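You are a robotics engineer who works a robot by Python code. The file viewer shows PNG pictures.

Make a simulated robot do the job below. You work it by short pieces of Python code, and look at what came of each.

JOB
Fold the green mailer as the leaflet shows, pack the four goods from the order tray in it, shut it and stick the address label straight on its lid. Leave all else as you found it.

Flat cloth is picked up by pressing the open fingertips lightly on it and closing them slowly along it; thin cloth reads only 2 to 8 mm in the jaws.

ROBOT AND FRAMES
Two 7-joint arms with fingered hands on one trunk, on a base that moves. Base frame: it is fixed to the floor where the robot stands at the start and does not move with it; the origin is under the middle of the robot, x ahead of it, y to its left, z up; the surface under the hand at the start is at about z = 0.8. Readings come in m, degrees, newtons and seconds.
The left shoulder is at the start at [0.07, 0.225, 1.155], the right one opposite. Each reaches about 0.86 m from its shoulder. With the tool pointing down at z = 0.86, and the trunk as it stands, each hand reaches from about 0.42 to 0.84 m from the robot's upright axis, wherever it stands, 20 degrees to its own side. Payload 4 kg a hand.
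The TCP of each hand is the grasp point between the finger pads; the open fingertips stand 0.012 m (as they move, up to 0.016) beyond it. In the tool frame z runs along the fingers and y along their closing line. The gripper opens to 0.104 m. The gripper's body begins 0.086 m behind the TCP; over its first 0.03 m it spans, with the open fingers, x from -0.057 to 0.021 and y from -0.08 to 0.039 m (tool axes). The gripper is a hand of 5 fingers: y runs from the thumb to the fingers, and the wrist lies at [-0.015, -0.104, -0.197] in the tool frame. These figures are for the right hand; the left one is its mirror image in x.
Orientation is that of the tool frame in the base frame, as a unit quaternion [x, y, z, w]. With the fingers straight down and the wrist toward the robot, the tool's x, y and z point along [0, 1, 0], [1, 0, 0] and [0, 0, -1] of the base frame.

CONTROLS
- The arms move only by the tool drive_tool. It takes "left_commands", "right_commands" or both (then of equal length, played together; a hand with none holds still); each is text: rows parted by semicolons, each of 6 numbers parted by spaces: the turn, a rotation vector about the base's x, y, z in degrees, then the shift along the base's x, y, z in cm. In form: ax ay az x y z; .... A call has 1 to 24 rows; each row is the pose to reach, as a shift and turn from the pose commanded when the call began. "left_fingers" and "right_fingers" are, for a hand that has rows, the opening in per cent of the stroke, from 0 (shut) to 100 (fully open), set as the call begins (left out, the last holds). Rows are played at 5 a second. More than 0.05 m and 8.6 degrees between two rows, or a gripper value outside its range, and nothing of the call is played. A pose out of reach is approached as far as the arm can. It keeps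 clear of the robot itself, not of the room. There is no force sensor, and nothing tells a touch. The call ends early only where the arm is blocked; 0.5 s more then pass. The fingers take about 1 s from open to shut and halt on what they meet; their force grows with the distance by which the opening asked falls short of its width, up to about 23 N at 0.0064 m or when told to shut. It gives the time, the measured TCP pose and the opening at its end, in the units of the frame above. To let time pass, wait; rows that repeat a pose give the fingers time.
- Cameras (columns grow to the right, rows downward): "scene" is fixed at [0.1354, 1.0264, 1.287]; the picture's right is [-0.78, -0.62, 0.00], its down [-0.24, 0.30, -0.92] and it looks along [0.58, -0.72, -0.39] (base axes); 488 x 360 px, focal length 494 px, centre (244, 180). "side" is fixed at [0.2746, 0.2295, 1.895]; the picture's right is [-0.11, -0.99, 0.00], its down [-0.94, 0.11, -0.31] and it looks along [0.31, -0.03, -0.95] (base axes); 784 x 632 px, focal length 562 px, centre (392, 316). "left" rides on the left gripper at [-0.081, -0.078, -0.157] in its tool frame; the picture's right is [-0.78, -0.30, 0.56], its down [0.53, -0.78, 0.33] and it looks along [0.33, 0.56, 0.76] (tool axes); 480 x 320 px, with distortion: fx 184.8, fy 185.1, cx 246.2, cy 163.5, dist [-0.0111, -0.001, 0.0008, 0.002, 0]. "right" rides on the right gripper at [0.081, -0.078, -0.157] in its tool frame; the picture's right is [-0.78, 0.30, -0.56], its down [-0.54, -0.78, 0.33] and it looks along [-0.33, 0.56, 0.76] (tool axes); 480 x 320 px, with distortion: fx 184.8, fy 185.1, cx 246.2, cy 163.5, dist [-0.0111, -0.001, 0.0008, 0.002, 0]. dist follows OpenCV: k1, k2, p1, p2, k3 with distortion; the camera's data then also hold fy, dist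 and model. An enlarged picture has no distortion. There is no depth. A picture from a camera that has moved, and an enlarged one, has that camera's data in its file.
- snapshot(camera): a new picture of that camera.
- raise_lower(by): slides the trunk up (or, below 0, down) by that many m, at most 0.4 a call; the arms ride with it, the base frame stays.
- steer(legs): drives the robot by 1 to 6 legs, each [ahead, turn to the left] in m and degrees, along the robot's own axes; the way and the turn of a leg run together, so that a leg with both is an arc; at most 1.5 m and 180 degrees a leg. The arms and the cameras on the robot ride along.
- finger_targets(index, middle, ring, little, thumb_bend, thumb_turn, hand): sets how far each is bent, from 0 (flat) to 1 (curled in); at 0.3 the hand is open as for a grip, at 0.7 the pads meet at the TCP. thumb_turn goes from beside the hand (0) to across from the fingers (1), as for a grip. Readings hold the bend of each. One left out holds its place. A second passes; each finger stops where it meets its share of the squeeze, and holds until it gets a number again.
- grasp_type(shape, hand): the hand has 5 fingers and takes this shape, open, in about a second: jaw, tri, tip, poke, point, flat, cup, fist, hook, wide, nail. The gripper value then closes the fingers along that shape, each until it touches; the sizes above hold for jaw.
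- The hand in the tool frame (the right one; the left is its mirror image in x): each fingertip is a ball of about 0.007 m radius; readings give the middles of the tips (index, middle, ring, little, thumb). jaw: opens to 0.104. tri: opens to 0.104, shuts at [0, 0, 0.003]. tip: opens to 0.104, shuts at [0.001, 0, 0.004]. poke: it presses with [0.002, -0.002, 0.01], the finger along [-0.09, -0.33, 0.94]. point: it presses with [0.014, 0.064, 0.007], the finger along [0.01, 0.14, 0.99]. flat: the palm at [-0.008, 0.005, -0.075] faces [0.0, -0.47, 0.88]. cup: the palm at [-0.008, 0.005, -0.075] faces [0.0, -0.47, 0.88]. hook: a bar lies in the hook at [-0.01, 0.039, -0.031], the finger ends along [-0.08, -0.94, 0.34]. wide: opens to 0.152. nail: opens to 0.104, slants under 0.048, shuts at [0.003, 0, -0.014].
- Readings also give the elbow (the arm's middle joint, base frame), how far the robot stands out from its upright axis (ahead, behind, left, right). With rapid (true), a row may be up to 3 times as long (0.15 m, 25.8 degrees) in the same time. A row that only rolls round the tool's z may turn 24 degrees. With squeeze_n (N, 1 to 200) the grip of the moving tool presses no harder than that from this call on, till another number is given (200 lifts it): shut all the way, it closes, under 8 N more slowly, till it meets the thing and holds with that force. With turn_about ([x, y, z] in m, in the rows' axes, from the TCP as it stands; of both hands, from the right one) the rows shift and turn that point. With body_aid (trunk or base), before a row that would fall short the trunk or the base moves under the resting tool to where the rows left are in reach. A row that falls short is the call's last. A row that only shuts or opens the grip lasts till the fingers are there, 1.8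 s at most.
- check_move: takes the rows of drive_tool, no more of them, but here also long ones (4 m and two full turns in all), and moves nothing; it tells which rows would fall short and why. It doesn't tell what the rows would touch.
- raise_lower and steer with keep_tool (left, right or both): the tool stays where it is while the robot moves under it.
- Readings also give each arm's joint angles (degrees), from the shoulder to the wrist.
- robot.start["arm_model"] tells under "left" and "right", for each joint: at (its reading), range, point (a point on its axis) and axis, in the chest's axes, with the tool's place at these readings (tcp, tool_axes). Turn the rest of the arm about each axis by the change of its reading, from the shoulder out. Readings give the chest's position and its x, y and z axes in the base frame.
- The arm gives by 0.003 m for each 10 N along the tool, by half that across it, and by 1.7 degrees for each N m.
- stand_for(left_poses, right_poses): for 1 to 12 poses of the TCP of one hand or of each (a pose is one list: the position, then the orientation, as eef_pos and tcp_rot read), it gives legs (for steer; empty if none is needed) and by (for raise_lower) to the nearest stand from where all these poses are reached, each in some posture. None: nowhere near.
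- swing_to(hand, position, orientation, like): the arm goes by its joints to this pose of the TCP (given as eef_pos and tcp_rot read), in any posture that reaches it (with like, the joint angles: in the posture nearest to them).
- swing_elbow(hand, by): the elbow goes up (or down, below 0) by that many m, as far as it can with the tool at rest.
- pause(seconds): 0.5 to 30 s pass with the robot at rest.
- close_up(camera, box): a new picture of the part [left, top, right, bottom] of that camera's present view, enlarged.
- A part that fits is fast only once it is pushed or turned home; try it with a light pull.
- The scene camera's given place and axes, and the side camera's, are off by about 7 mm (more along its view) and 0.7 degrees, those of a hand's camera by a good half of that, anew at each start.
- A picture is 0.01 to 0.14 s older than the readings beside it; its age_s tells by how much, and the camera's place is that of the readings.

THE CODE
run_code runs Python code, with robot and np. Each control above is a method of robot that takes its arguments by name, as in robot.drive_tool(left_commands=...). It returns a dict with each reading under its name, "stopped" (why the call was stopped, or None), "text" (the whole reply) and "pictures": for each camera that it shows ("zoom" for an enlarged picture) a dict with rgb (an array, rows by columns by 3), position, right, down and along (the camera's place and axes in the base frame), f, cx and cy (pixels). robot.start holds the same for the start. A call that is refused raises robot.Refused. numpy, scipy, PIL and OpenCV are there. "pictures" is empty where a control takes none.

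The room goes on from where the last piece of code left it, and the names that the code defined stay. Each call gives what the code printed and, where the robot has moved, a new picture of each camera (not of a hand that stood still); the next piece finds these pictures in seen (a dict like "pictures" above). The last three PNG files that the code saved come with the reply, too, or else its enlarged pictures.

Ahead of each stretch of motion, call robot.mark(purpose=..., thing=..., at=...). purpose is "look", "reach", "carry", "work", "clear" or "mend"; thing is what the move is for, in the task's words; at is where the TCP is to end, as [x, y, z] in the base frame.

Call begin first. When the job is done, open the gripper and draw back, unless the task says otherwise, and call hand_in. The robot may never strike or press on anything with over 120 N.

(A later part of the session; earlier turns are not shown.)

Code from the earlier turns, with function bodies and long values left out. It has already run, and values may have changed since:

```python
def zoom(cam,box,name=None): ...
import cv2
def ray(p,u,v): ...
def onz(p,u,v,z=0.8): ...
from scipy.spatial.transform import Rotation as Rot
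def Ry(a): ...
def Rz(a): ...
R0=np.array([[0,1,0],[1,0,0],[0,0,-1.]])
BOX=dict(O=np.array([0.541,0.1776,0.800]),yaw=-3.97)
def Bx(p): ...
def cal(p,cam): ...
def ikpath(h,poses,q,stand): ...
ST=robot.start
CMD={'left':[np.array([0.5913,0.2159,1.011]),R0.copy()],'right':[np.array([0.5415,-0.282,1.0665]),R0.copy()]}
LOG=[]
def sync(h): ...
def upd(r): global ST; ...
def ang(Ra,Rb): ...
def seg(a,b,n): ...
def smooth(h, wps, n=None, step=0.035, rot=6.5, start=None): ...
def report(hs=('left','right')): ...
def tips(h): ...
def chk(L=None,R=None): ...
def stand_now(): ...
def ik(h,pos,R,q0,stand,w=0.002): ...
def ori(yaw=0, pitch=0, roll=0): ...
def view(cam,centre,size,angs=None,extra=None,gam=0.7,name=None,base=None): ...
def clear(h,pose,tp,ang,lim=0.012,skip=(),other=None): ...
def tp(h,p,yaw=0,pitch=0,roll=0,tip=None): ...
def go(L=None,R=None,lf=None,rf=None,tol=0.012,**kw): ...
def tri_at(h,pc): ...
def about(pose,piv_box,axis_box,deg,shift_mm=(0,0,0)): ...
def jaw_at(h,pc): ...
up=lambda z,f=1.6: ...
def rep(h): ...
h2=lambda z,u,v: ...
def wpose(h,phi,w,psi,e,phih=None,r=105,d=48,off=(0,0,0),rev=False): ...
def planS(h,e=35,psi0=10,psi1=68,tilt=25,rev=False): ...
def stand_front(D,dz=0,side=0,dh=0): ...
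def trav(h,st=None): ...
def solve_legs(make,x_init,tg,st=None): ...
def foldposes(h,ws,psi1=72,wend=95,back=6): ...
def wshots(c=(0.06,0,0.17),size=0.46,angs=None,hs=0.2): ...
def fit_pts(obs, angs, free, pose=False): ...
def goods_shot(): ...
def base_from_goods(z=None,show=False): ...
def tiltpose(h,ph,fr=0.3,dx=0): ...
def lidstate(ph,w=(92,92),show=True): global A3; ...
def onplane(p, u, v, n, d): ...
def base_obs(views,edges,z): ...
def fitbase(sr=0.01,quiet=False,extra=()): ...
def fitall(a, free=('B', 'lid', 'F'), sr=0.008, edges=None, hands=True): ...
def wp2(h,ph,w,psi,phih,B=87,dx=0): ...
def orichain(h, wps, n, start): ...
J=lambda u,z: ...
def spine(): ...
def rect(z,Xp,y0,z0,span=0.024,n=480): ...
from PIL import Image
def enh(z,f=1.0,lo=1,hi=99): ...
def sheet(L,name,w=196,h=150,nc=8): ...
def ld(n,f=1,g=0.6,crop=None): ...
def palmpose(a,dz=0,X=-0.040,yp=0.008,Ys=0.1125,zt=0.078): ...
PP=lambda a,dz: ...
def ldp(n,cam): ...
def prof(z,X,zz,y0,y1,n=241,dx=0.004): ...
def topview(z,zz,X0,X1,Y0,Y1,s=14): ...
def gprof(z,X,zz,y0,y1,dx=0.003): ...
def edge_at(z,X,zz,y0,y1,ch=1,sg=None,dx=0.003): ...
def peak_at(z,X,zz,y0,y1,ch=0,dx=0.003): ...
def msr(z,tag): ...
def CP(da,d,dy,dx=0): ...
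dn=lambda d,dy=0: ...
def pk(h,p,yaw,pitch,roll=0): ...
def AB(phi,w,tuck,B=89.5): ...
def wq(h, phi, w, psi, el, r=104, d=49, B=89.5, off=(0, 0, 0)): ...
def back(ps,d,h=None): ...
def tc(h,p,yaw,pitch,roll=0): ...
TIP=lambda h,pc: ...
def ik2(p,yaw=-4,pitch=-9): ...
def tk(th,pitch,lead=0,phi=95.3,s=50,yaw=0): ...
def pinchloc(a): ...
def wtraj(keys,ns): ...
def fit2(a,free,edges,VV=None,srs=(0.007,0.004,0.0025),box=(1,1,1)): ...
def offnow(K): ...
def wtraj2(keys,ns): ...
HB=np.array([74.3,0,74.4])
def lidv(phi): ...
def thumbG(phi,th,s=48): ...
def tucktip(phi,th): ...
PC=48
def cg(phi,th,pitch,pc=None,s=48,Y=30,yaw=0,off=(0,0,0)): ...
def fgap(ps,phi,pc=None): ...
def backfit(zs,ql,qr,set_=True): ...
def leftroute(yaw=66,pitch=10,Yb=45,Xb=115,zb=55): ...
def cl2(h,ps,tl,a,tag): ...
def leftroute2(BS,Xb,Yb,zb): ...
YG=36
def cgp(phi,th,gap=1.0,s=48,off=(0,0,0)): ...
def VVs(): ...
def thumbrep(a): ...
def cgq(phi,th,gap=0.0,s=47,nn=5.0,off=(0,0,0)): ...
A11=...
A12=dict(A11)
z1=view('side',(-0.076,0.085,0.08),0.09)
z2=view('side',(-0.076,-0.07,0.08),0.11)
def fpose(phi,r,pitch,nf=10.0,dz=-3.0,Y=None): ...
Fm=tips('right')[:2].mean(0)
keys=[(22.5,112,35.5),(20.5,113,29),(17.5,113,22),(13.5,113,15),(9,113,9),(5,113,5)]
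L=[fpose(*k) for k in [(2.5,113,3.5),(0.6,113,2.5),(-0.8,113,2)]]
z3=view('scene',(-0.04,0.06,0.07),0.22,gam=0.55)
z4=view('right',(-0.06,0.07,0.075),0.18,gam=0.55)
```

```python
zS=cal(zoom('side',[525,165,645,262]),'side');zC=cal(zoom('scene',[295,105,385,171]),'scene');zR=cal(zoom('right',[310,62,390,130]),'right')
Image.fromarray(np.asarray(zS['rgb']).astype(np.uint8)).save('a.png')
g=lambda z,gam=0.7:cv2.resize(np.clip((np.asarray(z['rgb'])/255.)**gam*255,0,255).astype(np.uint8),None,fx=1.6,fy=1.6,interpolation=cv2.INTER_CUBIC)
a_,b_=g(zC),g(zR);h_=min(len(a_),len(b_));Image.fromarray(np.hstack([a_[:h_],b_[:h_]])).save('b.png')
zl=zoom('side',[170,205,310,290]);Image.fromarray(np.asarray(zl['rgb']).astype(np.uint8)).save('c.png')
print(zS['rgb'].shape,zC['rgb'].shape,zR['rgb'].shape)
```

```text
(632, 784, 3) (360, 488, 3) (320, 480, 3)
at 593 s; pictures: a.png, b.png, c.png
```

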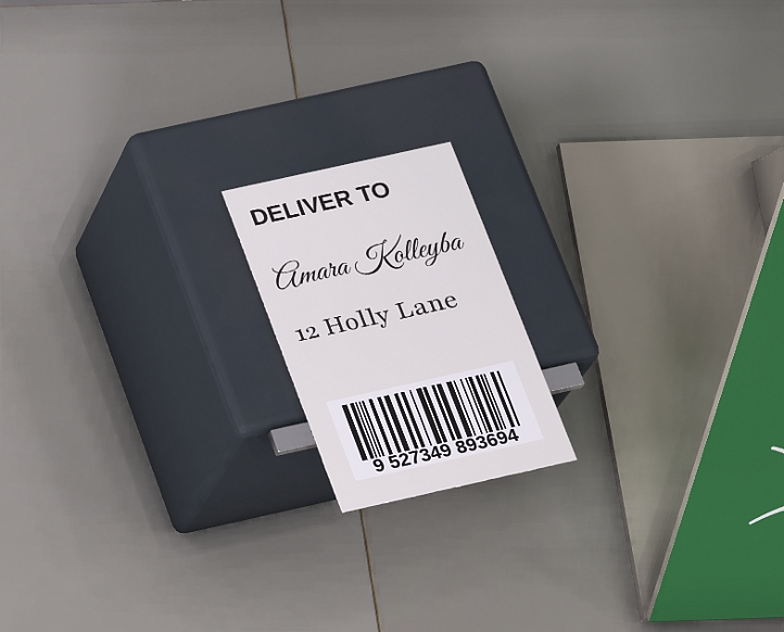

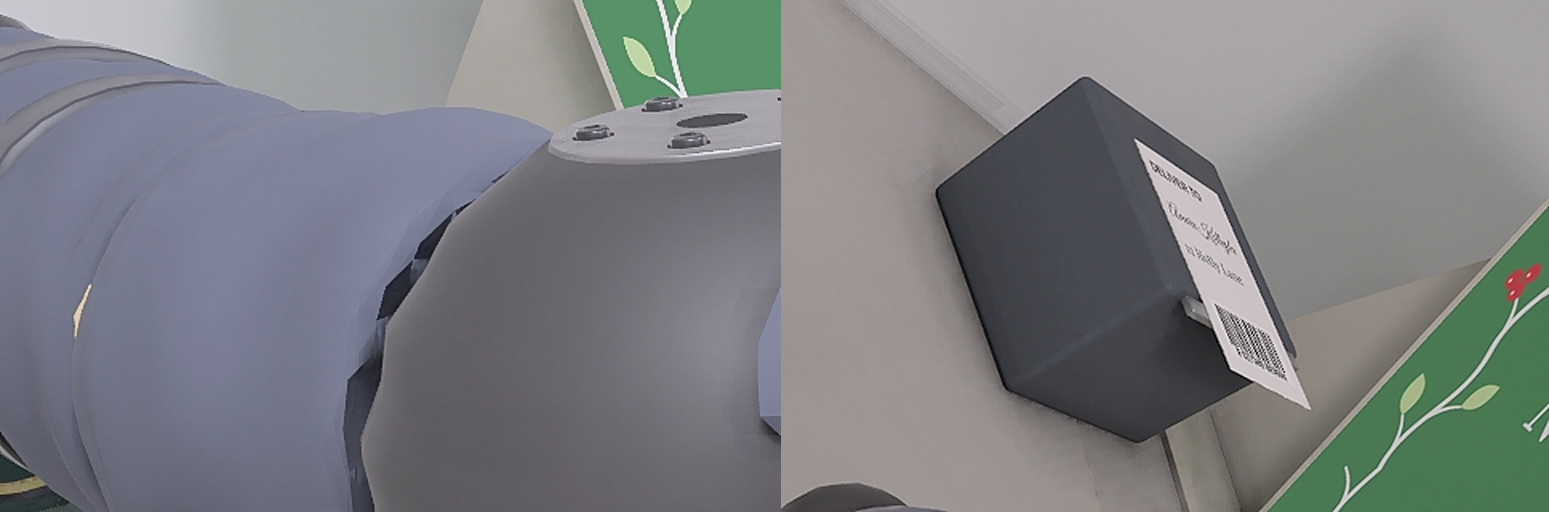

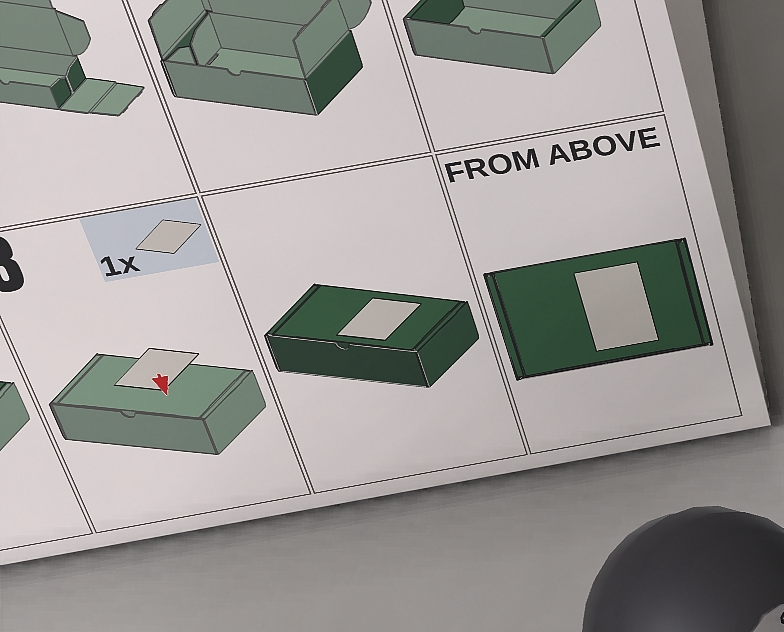

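```python
def tri3(obs):
    A_=np.zeros((3,3));b=np.zeros(3);rs=[]
    for p,(u,v) in obs:
        o,d=ray(p,u,v);d=d/np.linalg.norm(d);M=np.eye(3)-np.outer(d,d);A_+=M;b+=M@o;rs.append((o,M))
    X=np.linalg.solve(A_,b);return X,[round(float(np.linalg.norm(M@(X-o))*1e3),1) for o,M in rs]
cS=[(222,191),(451,142),(577,460),(342,513)];cR=[((x-781)/1.6,y/1.6) for x,y in [(1135,138),(1217,192),(1311,410),(1229,374)]]
LC=[]
for s_,r_ in zip(cS,cR):
    X,res=tri3([(zS,s_),(zR,r_)]);LC.append(X);print(X.round(4),res)
LC=np.array(LC);print('sides',[round(np.linalg.norm(LC[i]-LC[(i+1)%4])*1e3,1) for i in range(4)])
# dispenser corners: top front-left, top back-left, bottom front-left, bottom back-left, bar left end
for nm,s_,r_ in [('topFL',(244,432),(1171,289)),('topBL',(135,136),(1086,77)),('botFL',(178,533),(1005,389)),('botBL',(76,252),(937,190)),('barL',(275,457),(1190,312))]:
    print(nm,tri3([(zS,s_),(zR,((r_[0]-781)/1.6,r_[1]/1.6))]))
Hm=cv2.getPerspectiveTransform(np.float32([(485,274),(685,238),(713,345),(518,379)]),np.float32([(80,120.5),(80,-120.5),(-80,-120.5),(-80,120.5)]))
q=cv2.perspectiveTransform(np.float32([[(574,273),(639,263),(658,340),(596,351)]]),Hm)[0];print(q.round(1),q.mean(0))
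print('aspect check',np.hypot(200,36)/np.hypot(30,106))
```

```text
[ 0.829  -0.1694  0.8749] [1.5, 1.5]
[ 0.8391 -0.2449  0.8745] [2.0, 2.0]
[ 0.7259 -0.2601  0.8734] [1.4, 1.4]
[ 0.7158 -0.1852  0.8724] [0.5, 0.5]
sides [np.float64(76.2), np.float64(114.2), np.float64(75.6), np.float64(114.4)]
topFL (array([ 0.7473, -0.1609,  0.8713]), [1.3, 1.3])
topBL (array([ 0.8525, -0.1467,  0.8728]), [1.4, 1.4])
botFL (array([ 0.747 , -0.1596,  0.7994]), [1.7, 1.7])
botBL (array([ 0.8513, -0.1448,  0.8016]), [1.7, 1.7])
barL (array([ 0.7377, -0.1681,  0.8725]), [1.7, 1.7])
[[ 58.9  17.7]
 [ 56.6 -60.3]
 [-58.6 -57.7]
 [-58.8  18.6]] [ -0.4628 -20.4312]
aspect check 1.8446594868107278
at 593 s; pictures: none, as the robot has not moved
```

```python
print(stand_now()); print({k:v for k,v in ST.items() if 'stand' in k or 'robot' in k or 'trunk' in k or 'base' in k})
zF=cal(zoom('side',[600,295,760,424]),'side');Image.fromarray(np.asarray(zF['rgb']).astype(np.uint8)).save('a.png')
for q in [(615,313),(725,310),(737,400),(628,403)]: print(onz(cal(robot.snapshot(camera='side')['pictures']['side'],'side'),*q,0.805).round(3))
print(len(LOG), type(LOG[-1]))
```

```text
(-0.0984, 0.3369, -11.0, 1.1615)
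{'trunk travel left (down, up)': [-0.656, 0.284], 'robot x, y, heading': [-0.0964, 0.3336, -11.0], 'stands out': [0.763, 0.27, 0.343, 0.345]}
[ 0.583 -0.257  0.805]
[ 0.565 -0.482  0.805]
[ 0.382 -0.452  0.805]
[ 0.4   -0.24   0.805]
260 <class 'dict'>
at 593 s; pictures: a.png
```

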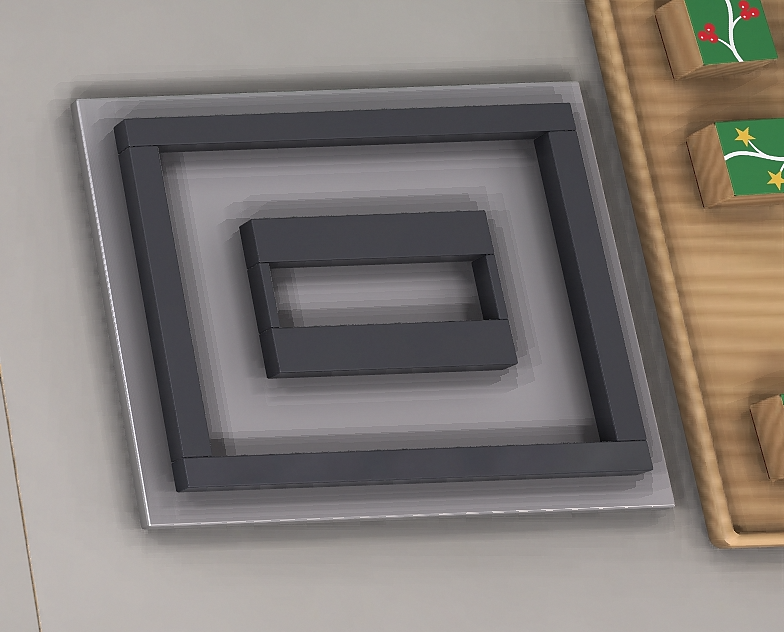

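```python
LCc=LC.mean(0);ax_=(LC[0]+LC[1]-LC[2]-LC[3]);ax_[2]=0;ax_/=np.linalg.norm(ax_);LYAW=np.degrees(np.arctan2(ax_[1],ax_[0]));NE=(LC[2]+LC[3])/2;print(LCc.round(4),LYAW,NE.round(4))
def Rwp(yaw,pitch): return Rz(yaw)@Ry(-pitch)@R0
def pinchpose(P,yaw,pitch): R=Rwp(yaw,pitch);return (np.array(P)-R@[0,0,0.003],R)
Pd=pinchpose(NE+ax_*0.014,LYAW,61)
qR=np.array(ST['right_joint angles']);qL=np.array(ST['left_joint angles'])
def stand_after(legs,dz=0):
    x,y,hd=ST['robot x, y, heading']
    for d,t in legs:
        a0=np.radians(hd);a1=np.radians(hd+t)
        if abs(t)<1e-6: x+=d*np.cos(a0);y+=d*np.sin(a0)
        else: r=d/(a1-a0);x+=r*(np.sin(a1)-np.sin(a0));y-=r*(np.cos(a1)-np.cos(a0))
        hd+=t
    return (x,y,hd,ST['chest position'][2]+dz)
for legs,dz in [([(0.11,0)],0),([(0.11,0)],-0.1),([(0.11,15)],0),([(0.11,15)],-0.08),([(0,-25),(0.15,0),(0,30)],0),([(0.08,-30),(0.08,35)],0),([(0.1,-45),(0.1,50)],0)]:
    st=stand_after(legs,dz);print(legs,dz,np.round(st,3))
    q=np.array([60,20,-70,60,-20,-60,110.]);r=ik('right',*Pd,q,st);print('   disp',r[0].round(0),round(r[1],4),r[2].round(2),round(r[3]))
    for O,yw in [((0.50,0.15),-3),((0.56,0.12),0)]:
        P=np.r_[O,0.8005]+Rz(yw)@[-0.04,-0.02,0.115];r=ik('right',*pinchpose(P,yw,66),np.array([50,20,-80,120,-20,-100,110.]),st);print('   box',O,r[0].round(0),round(r[1],4),r[2].round(2),round(r[3]))
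```

```text
[ 0.7774 -0.2149  0.8738] 7.7922642301728375 [ 0.7208 -0.2227  0.8729]
[(0.11, 0)] 0 [  0.012   0.313 -11.      1.162]
   disp [ 62.  43. -89.  51. -90. -32. 172.] 0.0532 [ 0.22 -0.17  1.04] 0
   box (0.5, 0.15) [ 13.  41. -65. 125. -75. -62.  95.] 0.0 [ 0.06 -0.13  0.91] 19
   box (0.56, 0.12) [ 28.  46. -71. 118. -68. -59. 105.] 0.0 [ 0.11 -0.16  0.95] 26
[(0.11, 0)] -0.1 [  0.012   0.313 -11.      1.062]
   disp [ 55.  37. -40.  40. -12.  30.  65.] 0.0 [ 0.23 -0.15  0.92] 38
   box (0.5, 0.15) [ 28.  43. -69. 140. -57. -72.  80.] 0.0 [ 0.12 -0.15  0.84] 4
   box (0.56, 0.12) [ 35.  48. -65. 131. -49. -60.  89.] 0.0 [ 0.13 -0.18  0.87] 13
[(0.11, 15)] 0 [0.013 0.327 4.    1.162]
   disp [ 45.  65. -73.  61. -90. -35. 172.] 0.0504 [ 0.23 -0.17  1.05] 0
   box (0.5, 0.15) [ -4.  55. -54. 133. -80. -74. 102.] 0.0 [ 0.12 -0.15  0.96] 11
   box (0.56, 0.12) [ 10.  63. -59. 126. -72. -70. 112.] 0.0 [ 0.16 -0.18  1.  ] 18
[(0.11, 15)] -0.08 [0.013 0.327 4.    1.082]
   disp [ 29.  54. -13.  51. -12.  30.  66.] 0.0 [ 0.23 -0.15  0.92] 49
   box (0.5, 0.15) [ -1.  57. -50. 144. -72. -74.  91.] 0.0078 [ 0.13 -0.16  0.89] 0
   box (0.56, 0.12) [ 11.  68. -50. 138. -59. -69. 102.] 0.0 [ 0.16 -0.19  0.95] 6
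[(0, -25), (0.15, 0), (0, 30)] 0 [ 0.025  0.245 -6.     1.162]
   disp [ 59.  51. -89.  61. -90. -37. 172.] 0.0238 [ 0.24 -0.25  1.04] 0
   box (0.5, 0.15) [  7.  32. -65. 126. -81. -67.  86.] 0.0 [ 0.1  -0.15  0.88] 18
   box (0.56, 0.12) [ 20.  39. -67. 121. -71. -64.  95.] 0.0 [ 0.15 -0.19  0.91] 23
[(0.08, -30), (0.08, 35)] 0 [ 0.047  0.268 -6.     1.162]
   disp [ 57.  55. -89.  65. -90. -38. 172.] 0.0269 [ 0.24 -0.24  1.05] 0
   box (0.5, 0.15) [  2.  37. -63. 130. -84. -66.  89.] 0.0 [ 0.09 -0.15  0.89] 14
   box (0.56, 0.12) [ 15.  44. -65. 125. -73. -64.  97.] 0.0 [ 0.14 -0.19  0.92] 19
[(0.1, -45), (0.1, 50)] 0 [ 0.068  0.23  -6.     1.162]
   disp [ 57.  57. -92.  71. -90. -41. 172.] 0.0108 [ 0.25 -0.28  1.05] 0
   box (0.5, 0.15) [ -0.  30. -67. 129. -89. -67.  84.] 0.0 [ 0.1  -0.15  0.87] 15
   box (0.56, 0.12) [  9.  36. -63. 126. -78. -62.  91.] 0.0 [ 0.14 -0.19  0.89] 18
at 593 s; pictures: none, as the robot has not moved
```

```python
res=[]
Pb=pinchpose(np.r_[0.50,0.143,0.8005]+Rz(0)@[-0.04,-0.02,0.115],0,64)
for d in (0.10,0.12,0.135):
  for t in (-20,-10,0,10):
    for dz in (0,-0.04,-0.08):
        st=stand_after([(d,t)],dz)
        r1=ik('right',*Pd,np.array([55,37,-40,40,-12,30,65.]),st);r2=ik('right',*Pb,np.array([20,40,-65,125,-70,-65,95.]),st)
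        res.append((min(r1[3] if r1[1]<1e-3 else -1,r2[3] if r2[1]<1e-3 else -1),d,t,dz,np.round(st,3),r1[0].round(0),r2[0].round(0)))
for r in sorted(res,key=lambda r:-r[0])[:12]: print(r)
print(robot.stand_for(right_poses=[list(Pd[0])+list(Rot.from_matrix(Pd[1]).as_quat()),list(Pb[0])+list(Rot.from_matrix(Pb[1]).as_quat())])['text'])
```

```text
(np.float64(14.030614468961318), 0.135, 0, 0, array([  0.036,   0.308, -11.   ,   1.162]), array([ 49.,  31., -35.,  27.,  -6.,  42.,  52.]), array([  2.,  42., -55., 130., -77., -53.,  93.]))
(np.float64(12.883586856748138), 0.1, 10, 0, array([ 0.003,  0.323, -1.   ,  1.162]), array([ 50.,  38., -32.,  15.,  -5.,  49.,  52.]), array([ -4.,  51., -47., 131., -76., -59., 100.]))
(np.float64(10.79740722364366), 0.12, 10, 0, array([ 0.023,  0.321, -1.   ,  1.162]), array([ 39.,  43., -27.,  33.,  -3.,  41.,  52.]), array([ -6.,  52., -49., 133., -79., -62., 100.]))
(np.float64(10.197783356819189), 0.12, -10, -0.08, array([  0.019,   0.301, -21.   ,   1.082]), array([ 67.,  16., -46.,  12., -11.,  42.,  58.]), array([ 18.,  31., -58., 133., -52., -50.,  70.]))
(np.float64(9.439625871875762), 0.12, 0, -0.04, array([  0.021,   0.311, -11.   ,   1.122]), array([ 52.,  33., -37.,  31.,  -8.,  37.,  56.]), array([  5.,  41., -51., 135., -66., -52.,  84.]))
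(np.float64(9.380143209686793), 0.135, 10, 0, array([ 0.038,  0.32 , -1.   ,  1.162]), array([ 34.,  45., -24.,  41.,  -2.,  38.,  52.]), array([ -8.,  53., -50., 135., -81., -64., 100.]))
(np.float64(9.055595969126554), 0.135, -10, -0.04, array([  0.033,   0.296, -21.   ,   1.122]), array([ 63.,  15., -44.,  11.,  -9.,  45.,  53.]), array([ 12.,  32., -59., 130., -63., -47.,  78.]))
(np.float64(8.59075348957768), 0.135, -10, -0.08, array([  0.033,   0.296, -21.   ,   1.082]), array([ 60.,  23., -46.,  31., -10.,  33.,  60.]), array([ 16.,  31., -59., 135., -53., -51.,  69.]))
(np.float64(7.6242364662456055), 0.135, 0, -0.04, array([  0.036,   0.308, -11.   ,   1.122]), array([ 47.,  36., -35.,  40.,  -7.,  33.,  57.]), array([  3.,  42., -52., 136., -68., -53.,  84.]))
(np.float64(6.62500889614833), 0.1, 0, -0.08, array([  0.002,   0.315, -11.   ,   1.082]), array([ 58.,  33., -40.,  28., -10.,  36.,  61.]), array([ 11.,  40., -49., 137., -54., -53.,  75.]))
(np.float64(6.377139809075743), 0.1, 10, -0.04, array([ 0.003,  0.323, -1.   ,  1.122]), array([ 44.,  45., -30.,  34.,  -4.,  38.,  57.]), array([ -4.,  51., -43., 138., -69., -59.,  92.]))
(np.float64(4.09217290878928), 0.12, 10, -0.04, array([ 0.023,  0.321, -1.   ,  1.122]), array([ 37.,  48., -26.,  44.,  -3.,  34.,  56.]), array([ -6.,  53., -45., 140., -72., -61.,  93.]))
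legs: [[0.0, -33.7], [0.2704, 0.0], [0.0, 33.7]]
by: 0.0
at 593 s; pictures: scene, side
```

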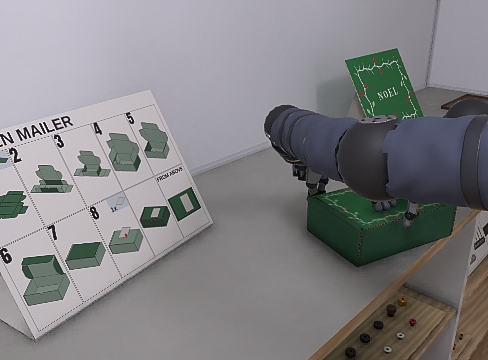

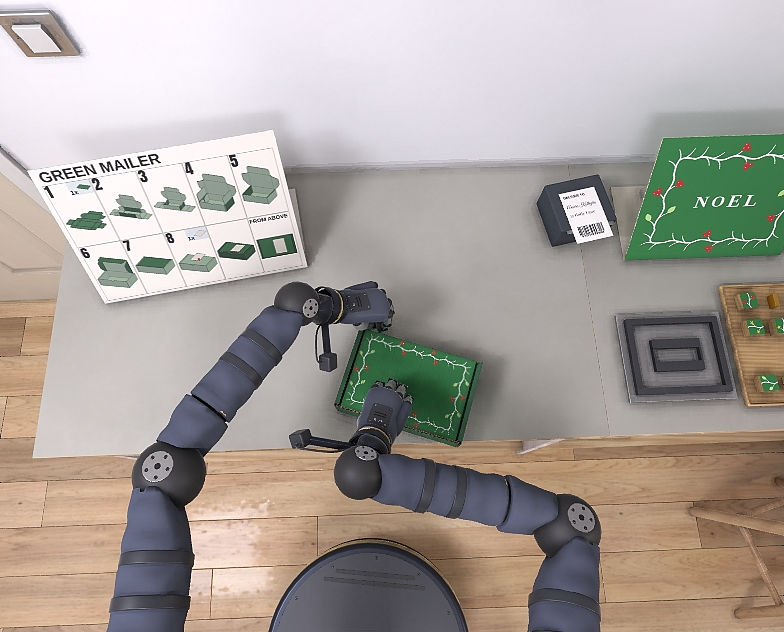

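```python
def thpose(G,pitch): return tp('right',np.array(G)/1e3,0,pitch,0,tip=jaw_at('right',PC)[4])
T0=thpose((-87,-66,62),31)
La=[thpose((-104,30,90),6),thpose((-104,8,88),12),thpose((-103,-20,78),19),thpose((-100,-48,68),26),thpose((-94,-64,63),31)]
fr=np.array([0.06,0.2,0.38,0.57,0.75,0.9,1.0])
Lp=[about(T0,(0.081,0.085,0),(0,0,1),23*f,(20*f,0,0)) for f in fr]
LLp=[CMD['left']]*5+[(CMD['left'][0]+Rz(BOX['yaw'])@np.array([0.019*f,0,0]),CMD['left'][1]) for f in fr]
a=dict(A12);a.update(lid=87,tuck=90)
for ps in La+[T0]: print((Bx(ps[0])*1e3).round(0),clear('right',ps,jaw_at('right',PC),a,lim=0.012))
chk(L=LLp,R=La+Lp)
```

```text
[-71.  30.  96.] lid/t1:11 lid/t0:12
[-72.   8.  97.] 
[-73. -20.  91.] 
[-71. -48.  85.] lid/t1:11 lid/t0:11
[-67. -64.  82.] tuck/t4:9 F/t4:9 lid/t1:11 lid/t0:11
[-60. -66.  81.] tuck/t4:2 F/t4:2 lid/t4:9 lid/t1:10 lid/t0:10
every row is in reach
left fingertips at the last pose, as now bent (base frame): [[0.604, 0.213, 0.855], [0.621, 0.221, 0.856], [0.634, 0.235, 0.924], [0.645, 0.239, 0.928], [0.611, 0.219, 0.857]]
right fingertips at the last pose, as now bent (base frame): [[0.486, 0.076, 0.896], [0.485, 0.059, 0.896], [0.484, 0.042, 0.9], [0.48, 0.028, 0.912], [0.429, 0.071, 0.864]]
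at 593 s; pictures: scene, side
```

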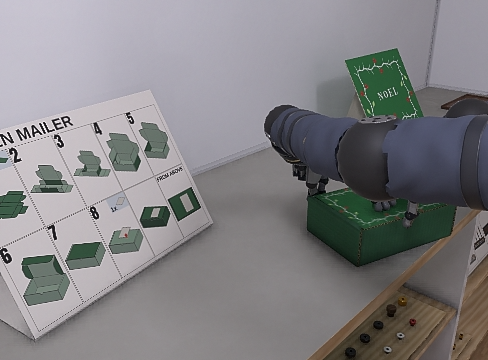

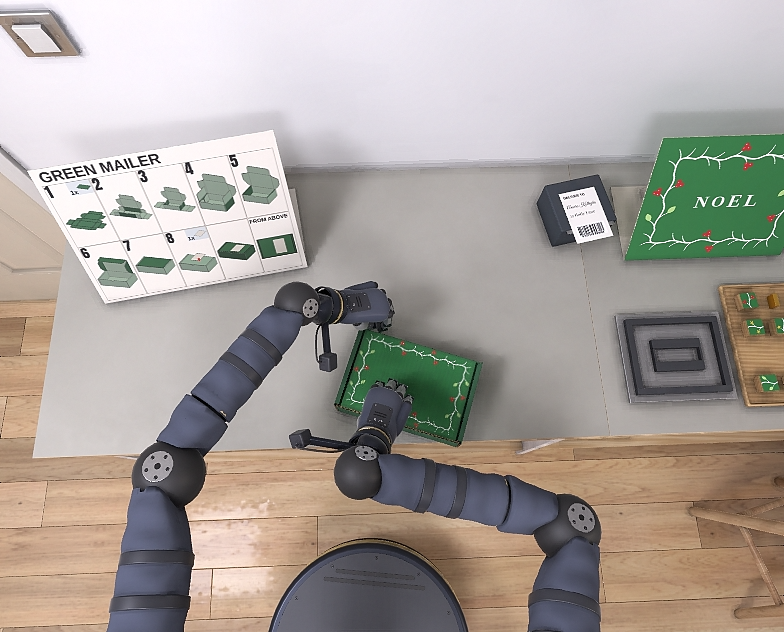

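```python
robot.mark(purpose='reach',thing='front wall of the mailer',at=list(map(float,La[-1][0])))
ok=go(R=La)
report()
z=view('side',(0,0,0.08),0.36,name='a.png')
z3=view('scene',(-0.04,0.04,0.07),0.28,gam=0.55);z4=view('right',(-0.06,0.0,0.075),0.24,gam=0.55);Image.fromarray(np.hstack([up(z3)[:512],up(z4)])).save('c.png')
```

```text
left tcp(box) [93.2 90.4 57.5] err mm [-0.6  1.8  0.5] deg [-0.2  0.2  0.2] w 0.0 q [ 78  13 -88  41 117 -50 -54] el [0.34 0.53 1.09]
right tcp(box) [-69.1 -61.4  84.7] err mm [-0.9  3.2  2.6] deg [ 0.1 -0.1  0.1] w 0.0492 q [  63   30  -96  124   -6 -106  100] el [ 0.16 -0.09  1.03]
t 594.9 chest z 1.1604
at 595 s; pictures: scene, right, side, a.png, c.png
```

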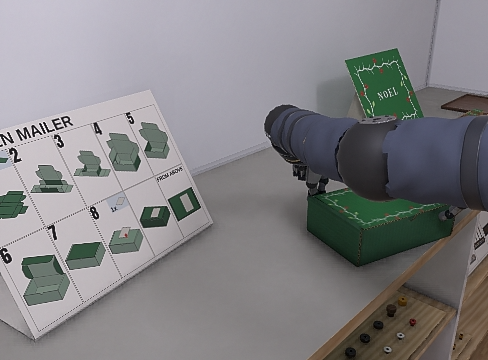

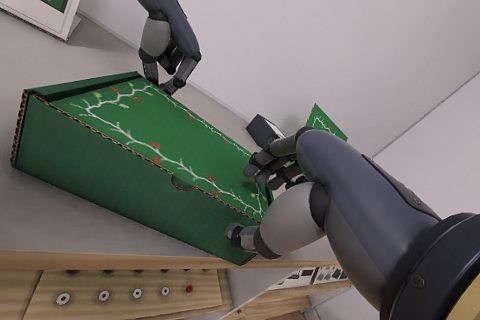

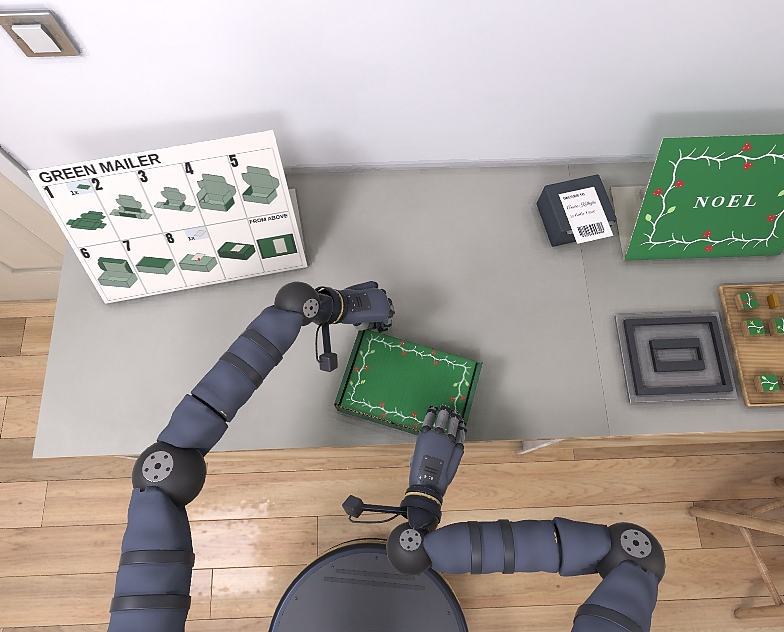

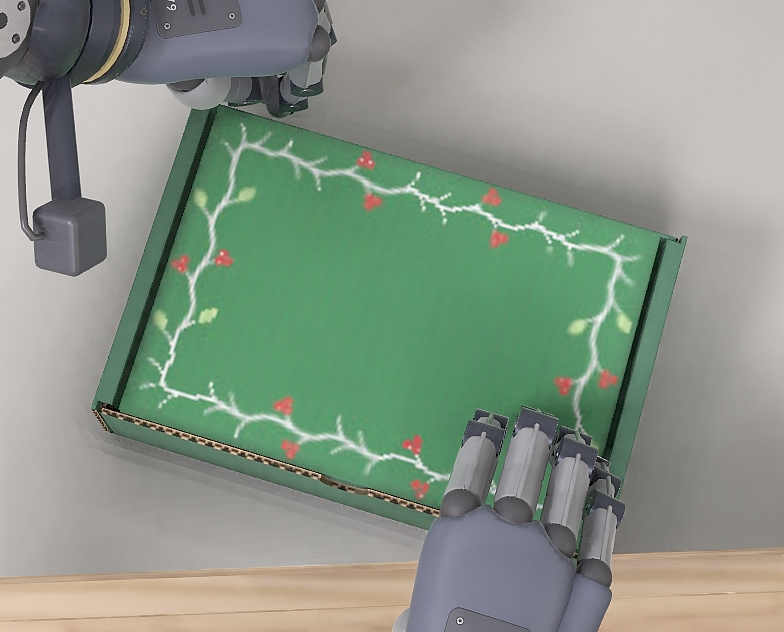

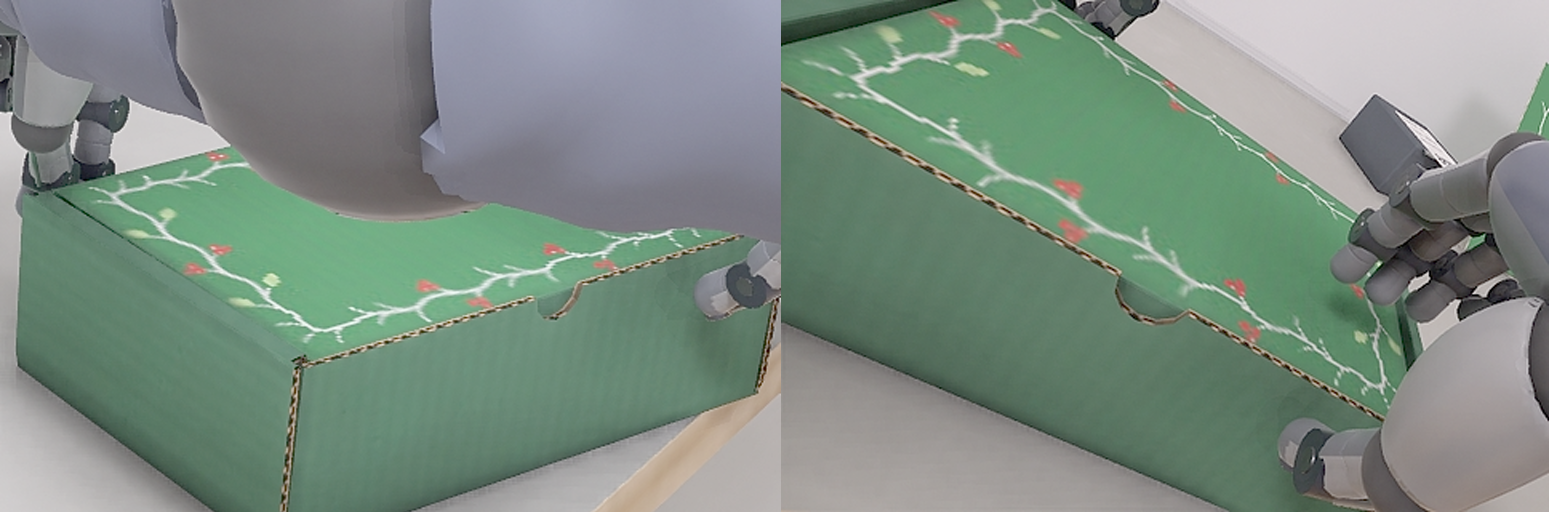

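```python
robot.mark(purpose='work',thing='shut mailer',at=list(map(float,Lp[-1][0])))
ok=go(L=LLp[5:],R=Lp)
report()
zs=cal(zoom('side',[320,290,500,435]),'side');Image.fromarray(np.asarray(zs['rgb']).astype(np.uint8)).save('a.png')
```

```text
left tcp(box) [110.9  89.4  58. ] err mm [-2.2  1.4  1. ] deg [-0.2  0.2  0.2] w 0.0 q [ 78   6 -86  27 119 -54 -61] el [0.33 0.49 1.1 ]
right tcp(box) [  29.6 -107.6   84.7] err mm [0.1 1.6 3.6] deg [ 0.1  0.1 -0. ] w 0.0495 q [ 71  51 -98 115  -5 -54  93] el [ 0.08 -0.18  1.09]
t 596.8 chest z 1.1628
at 597 s; pictures: scene, right, left, side, a.png
```

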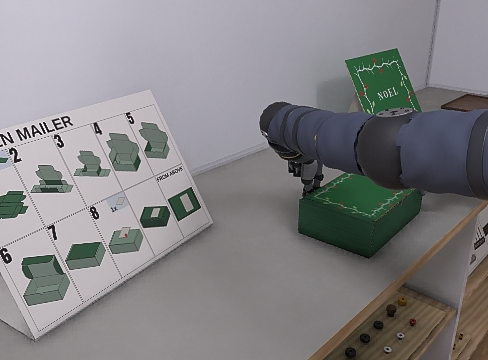

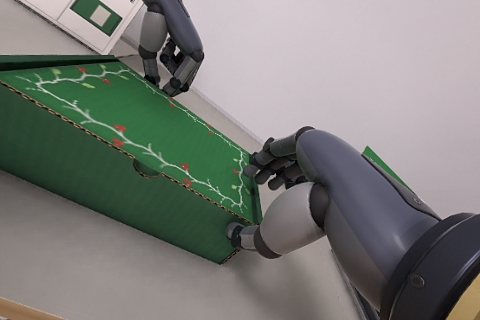

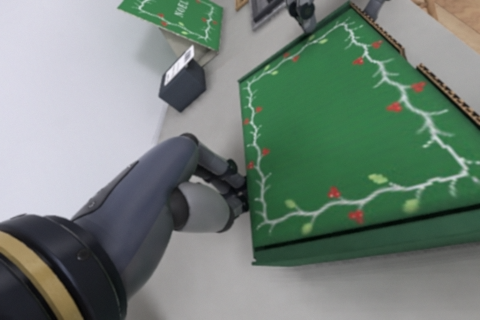

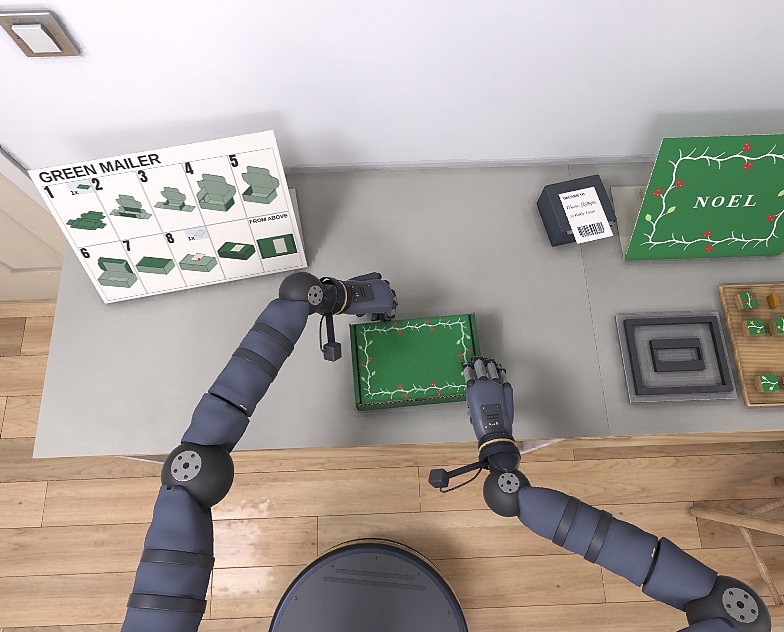

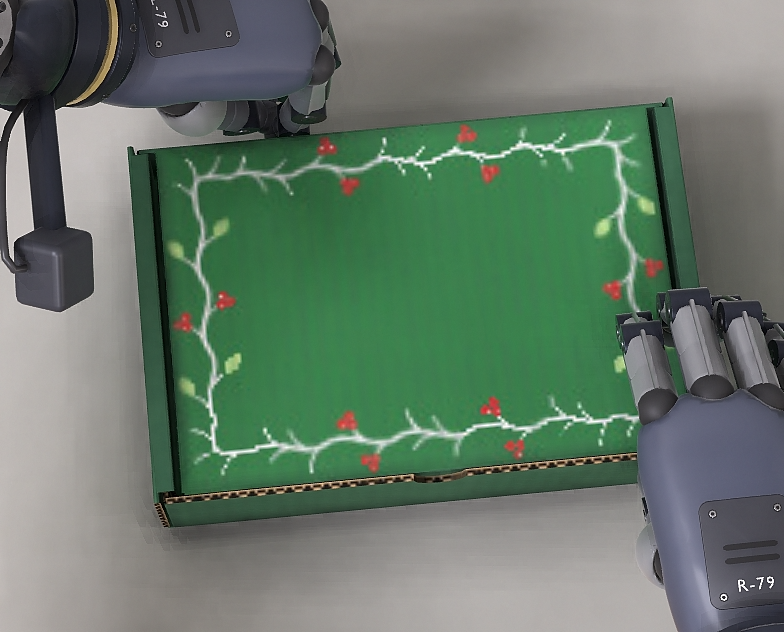

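```python
backfit(zs,(129,148),(672,98));BOX['O']=BOX['O']+Rz(BOX['yaw'])@[0.001,0,0]
AC=dict(A12);AC.update(lid=87.5,tuck=90)
Rr=CMD['right'][1];pr=CMD['right'][0]
Rt=Rwp(7,57)
LR=smooth('right',[(pr+[-0.03,-0.01,0.015],Rr),(pr+[-0.01,-0.12,0.05],None),(np.array([0.485,-0.19,0.925]),Rt)],n=10)
pl=CMD['left'][0];Rl=CMD['left'][1]
Rl2=ori(-62,6,0)
LL=smooth('left',[(pl+[0.015,0.005,0.07],Rl),(pl+[-0.02,0.04,0.14],None),(np.array([0.47,0.31,0.99]),Rl2)],n=10)
for a_,b_ in zip(LL,LR): print((Bx(a_[0])*1e3).round(0),clear('left',a_,tri_at('left',0),AC,lim=0.012),'|',(Bx(b_[0])*1e3).round(0),clear('right',b_,jaw_at('right',PC),AC,lim=0.012))
for x in ikpath('right',LR,np.array(ST['right_joint angles']),stand_now()): print(x)
chk(L=LL,R=LR+seg(LR[-1],(LR[-1][0]+[0.11,-0.01,-0.045],Rwp(7.8,61)),4))
```

```text
yaw -0.76 len 0.2387 [0.5168 0.1627 0.8005]
[97. 59. 76.] B/t0:5 lid/t0:9 B/f0:10 B/t4:10 lid/f0:11 lid/t4:12 | [ -71. -108.   91.] 
[97. 63. 97.]  | [ -74. -129.   99.] 
[ 92.  70. 121.]  | [ -73. -156.  107.] 
[ 80.  81. 145.]  | [ -68. -187.  113.] 
[ 60.  94. 165.]  | [ -62. -220.  119.] 
[ 36. 108. 179.]  | [ -55. -253.  122.] 
[ 11. 120. 186.]  | [ -47. -283.  125.] 
[-12. 131. 189.]  | [ -40. -310.  125.] 
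[-32. 139. 190.]  | [ -34. -333.  125.] 
[-50. 147. 189.]  | [ -28. -353.  125.] 
(array([ 48.,  54., -70., 117.,  -1., -52.,  75.]), np.float64(0.0), array([ 0.04, -0.18,  1.03]), 27)
(array([ 39.,  55., -57., 118.,   2., -48.,  67.]), np.float64(0.0), array([ 0.01, -0.18,  1.01]), 26)
(array([ 33.,  57., -49., 117.,   5., -43.,  62.]), np.float64(0.0), array([-0.01, -0.18,  1.01]), 27)
(array([ 29.,  59., -43., 114.,   7., -36.,  60.]), np.float64(0.0), array([-0.03, -0.19,  1.01]), 30)
(array([ 26.,  61., -38., 110.,   8., -28.,  58.]), np.float64(0.0), array([-0.04, -0.19,  1.02]), 34)
(array([ 22.,  61., -33., 105.,   8., -18.,  56.]), np.float64(0.0), array([-0.05, -0.19,  1.01]), 39)
(array([ 20.,  61., -30.,  98.,   9.,  -9.,  54.]), np.float64(0.0), array([-0.05, -0.19,  1.01]), 46)
(array([ 20.,  60., -28.,  92.,  11.,   1.,  51.]), np.float64(0.0), array([-0.05, -0.19,  1.  ]), 52)
(array([ 21.,  58., -28.,  85.,  12.,   9.,  49.]), np.float64(0.0), array([-0.05, -0.18,  1.  ]), 59)
(array([ 23.,  57., -29.,  78.,  12.,  18.,  48.]), np.float64(0.0), array([-0.04, -0.18,  1.  ]), 66)
Traceback (most recent call last):
  File "code362", line 11, in <module>
    chk(L=LL,R=LR+seg(LR[-1],(LR[-1][0]+[0.11,-0.01,-0.045],Rwp(7.8,61)),4))
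    ~~~^^^^^^^^^^^^^^^^^^^^^^^^^^^^^^^^^^^^^^^^^^^^^^^^^^^^^^^^^^^^^^^^^^^^^
  File "code15", line 63, in chk
    print(robot.check_move(**a)['text'])
          ~~~~~~~~~~~~~~~~^^^^^
Refused: give rows for one hand, or as many for the one as for the other
at 597 s; pictures: none, as the robot has not moved
```

```python
chk(L=LL,R=LR)
print(Rot.from_matrix(LR[-1][1]).as_quat())
```

```text
every row is in reach
left fingertips at the last pose, as now bent (base frame): [[0.464, 0.303, 0.987], [0.478, 0.315, 0.989], [0.486, 0.332, 1.056], [0.496, 0.339, 1.061], [0.469, 0.31, 0.99]]
right fingertips at the last pose, as now bent (base frame): [[0.504, -0.181, 0.951], [0.506, -0.198, 0.951], [0.506, -0.215, 0.954], [0.499, -0.23, 0.963], [0.469, -0.191, 0.897]]
[0.5823 0.6582 0.3574 0.3162]
at 597 s; pictures: scene, side
```

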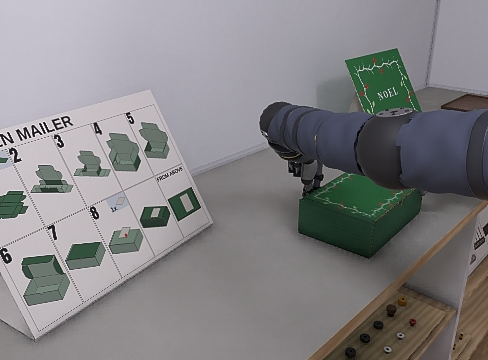

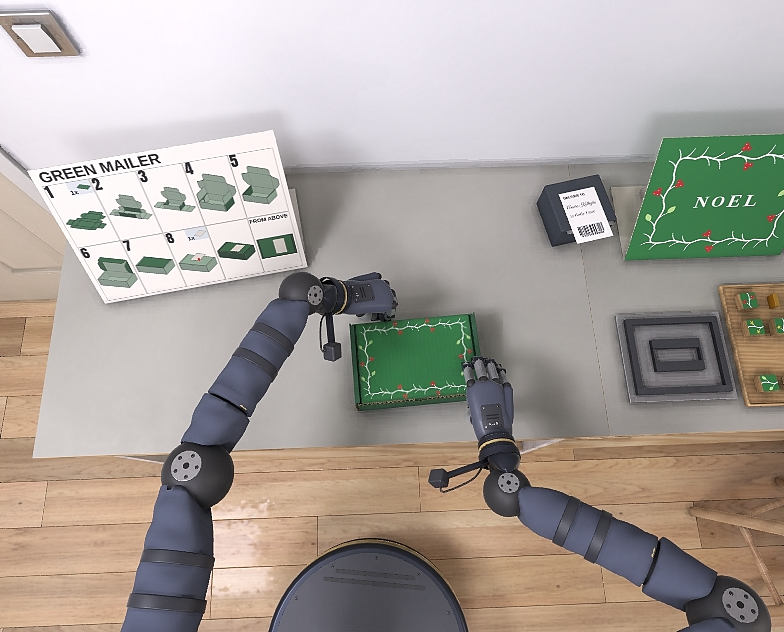

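```python
robot.mark(purpose='reach',thing='address label',at=list(map(float,Pd[0])))
ok=go(L=LL,R=LR)
rep('left');rep('right');print(ST['stands out'],ST['robot x, y, heading'])
```

```text
left [0.4699 0.3102 0.9922] err [-0.1  0.2  2.2] [-0.2 -0.  -0. ] w 0.0 q [ 102   44 -102  104   91  -42    9] el [0.3  0.71 1.21] t 600.3
right [ 0.4843 -0.19    0.9268] err [-0.7  0.   1.8] [0.  0.1 0.1] w 0.0497 q [ 18  50 -15  79 -25  18  77] el [-0.04 -0.16  0.96] t 600.3
[0.708, 0.27, 0.514, 0.552] [-0.0965, 0.3336, -11.0]
at 600 s; pictures: scene, right, left, side
```

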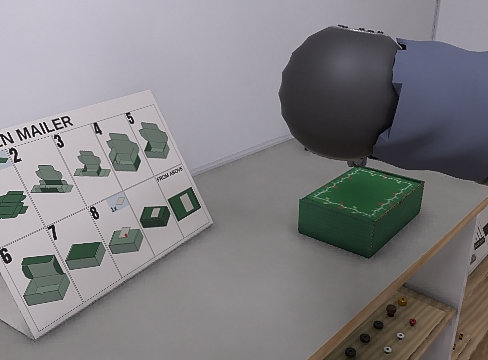

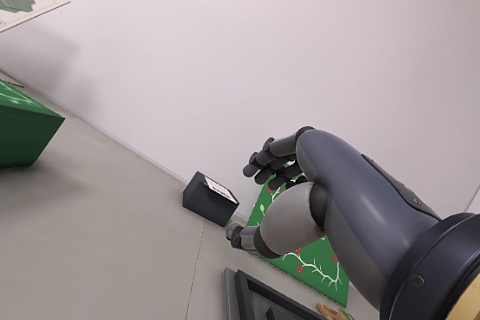

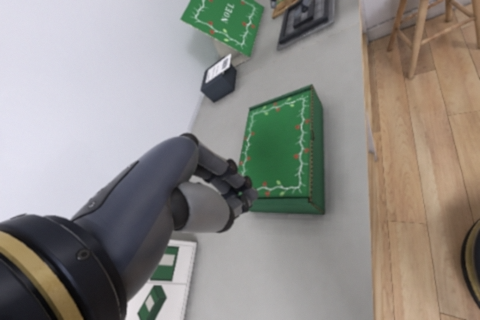

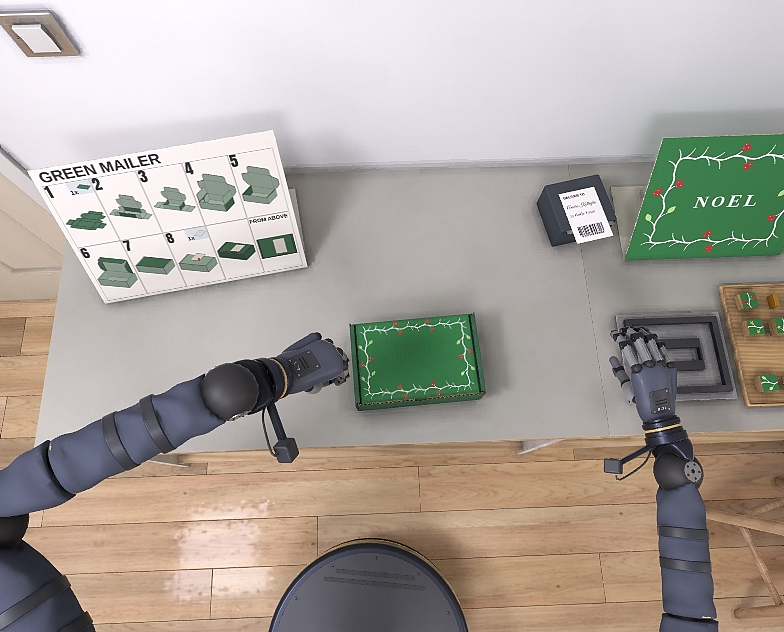

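```python
r=upd(robot.steer(legs=[[0.135,0]]));print(r.get('stopped'),ST['robot x, y, heading'])
upd(robot.grasp_type(shape='tri',hand='right'))
sync('left');sync('right');rep('left');rep('right')
zR2=view('right',Bx(LCc),0.2,gam=0.7,extra=LC);zS2=view('side',Bx(LCc-[0.03,0,0]),0.24,gam=0.8,extra=LC);zL2=view('left',Bx(LCc),0.2,gam=0.7,extra=LC)
Image.fromarray(zS2['im']).save('a.png');Image.fromarray(np.hstack([up(zL2),up(zR2)])).save('b.png')
```

```text
None [0.0358, 0.3078, -10.9]
left [0.6043 0.2852 0.9939] err [0. 0. 0.] [0. 0. 0.] w 0.0 q [ 102   44 -102  103   91  -42    9] el [0.43 0.68 1.2 ] t 603.1
right [ 0.6189 -0.2147  0.9273] err [0. 0. 0.] [0. 0. 0.] w 0.1022 q [ 18  50 -15  79 -25  18  77] el [ 0.1  -0.19  0.96] t 603.1
at 603 s; pictures: scene, right, left, side, a.png, b.png
```

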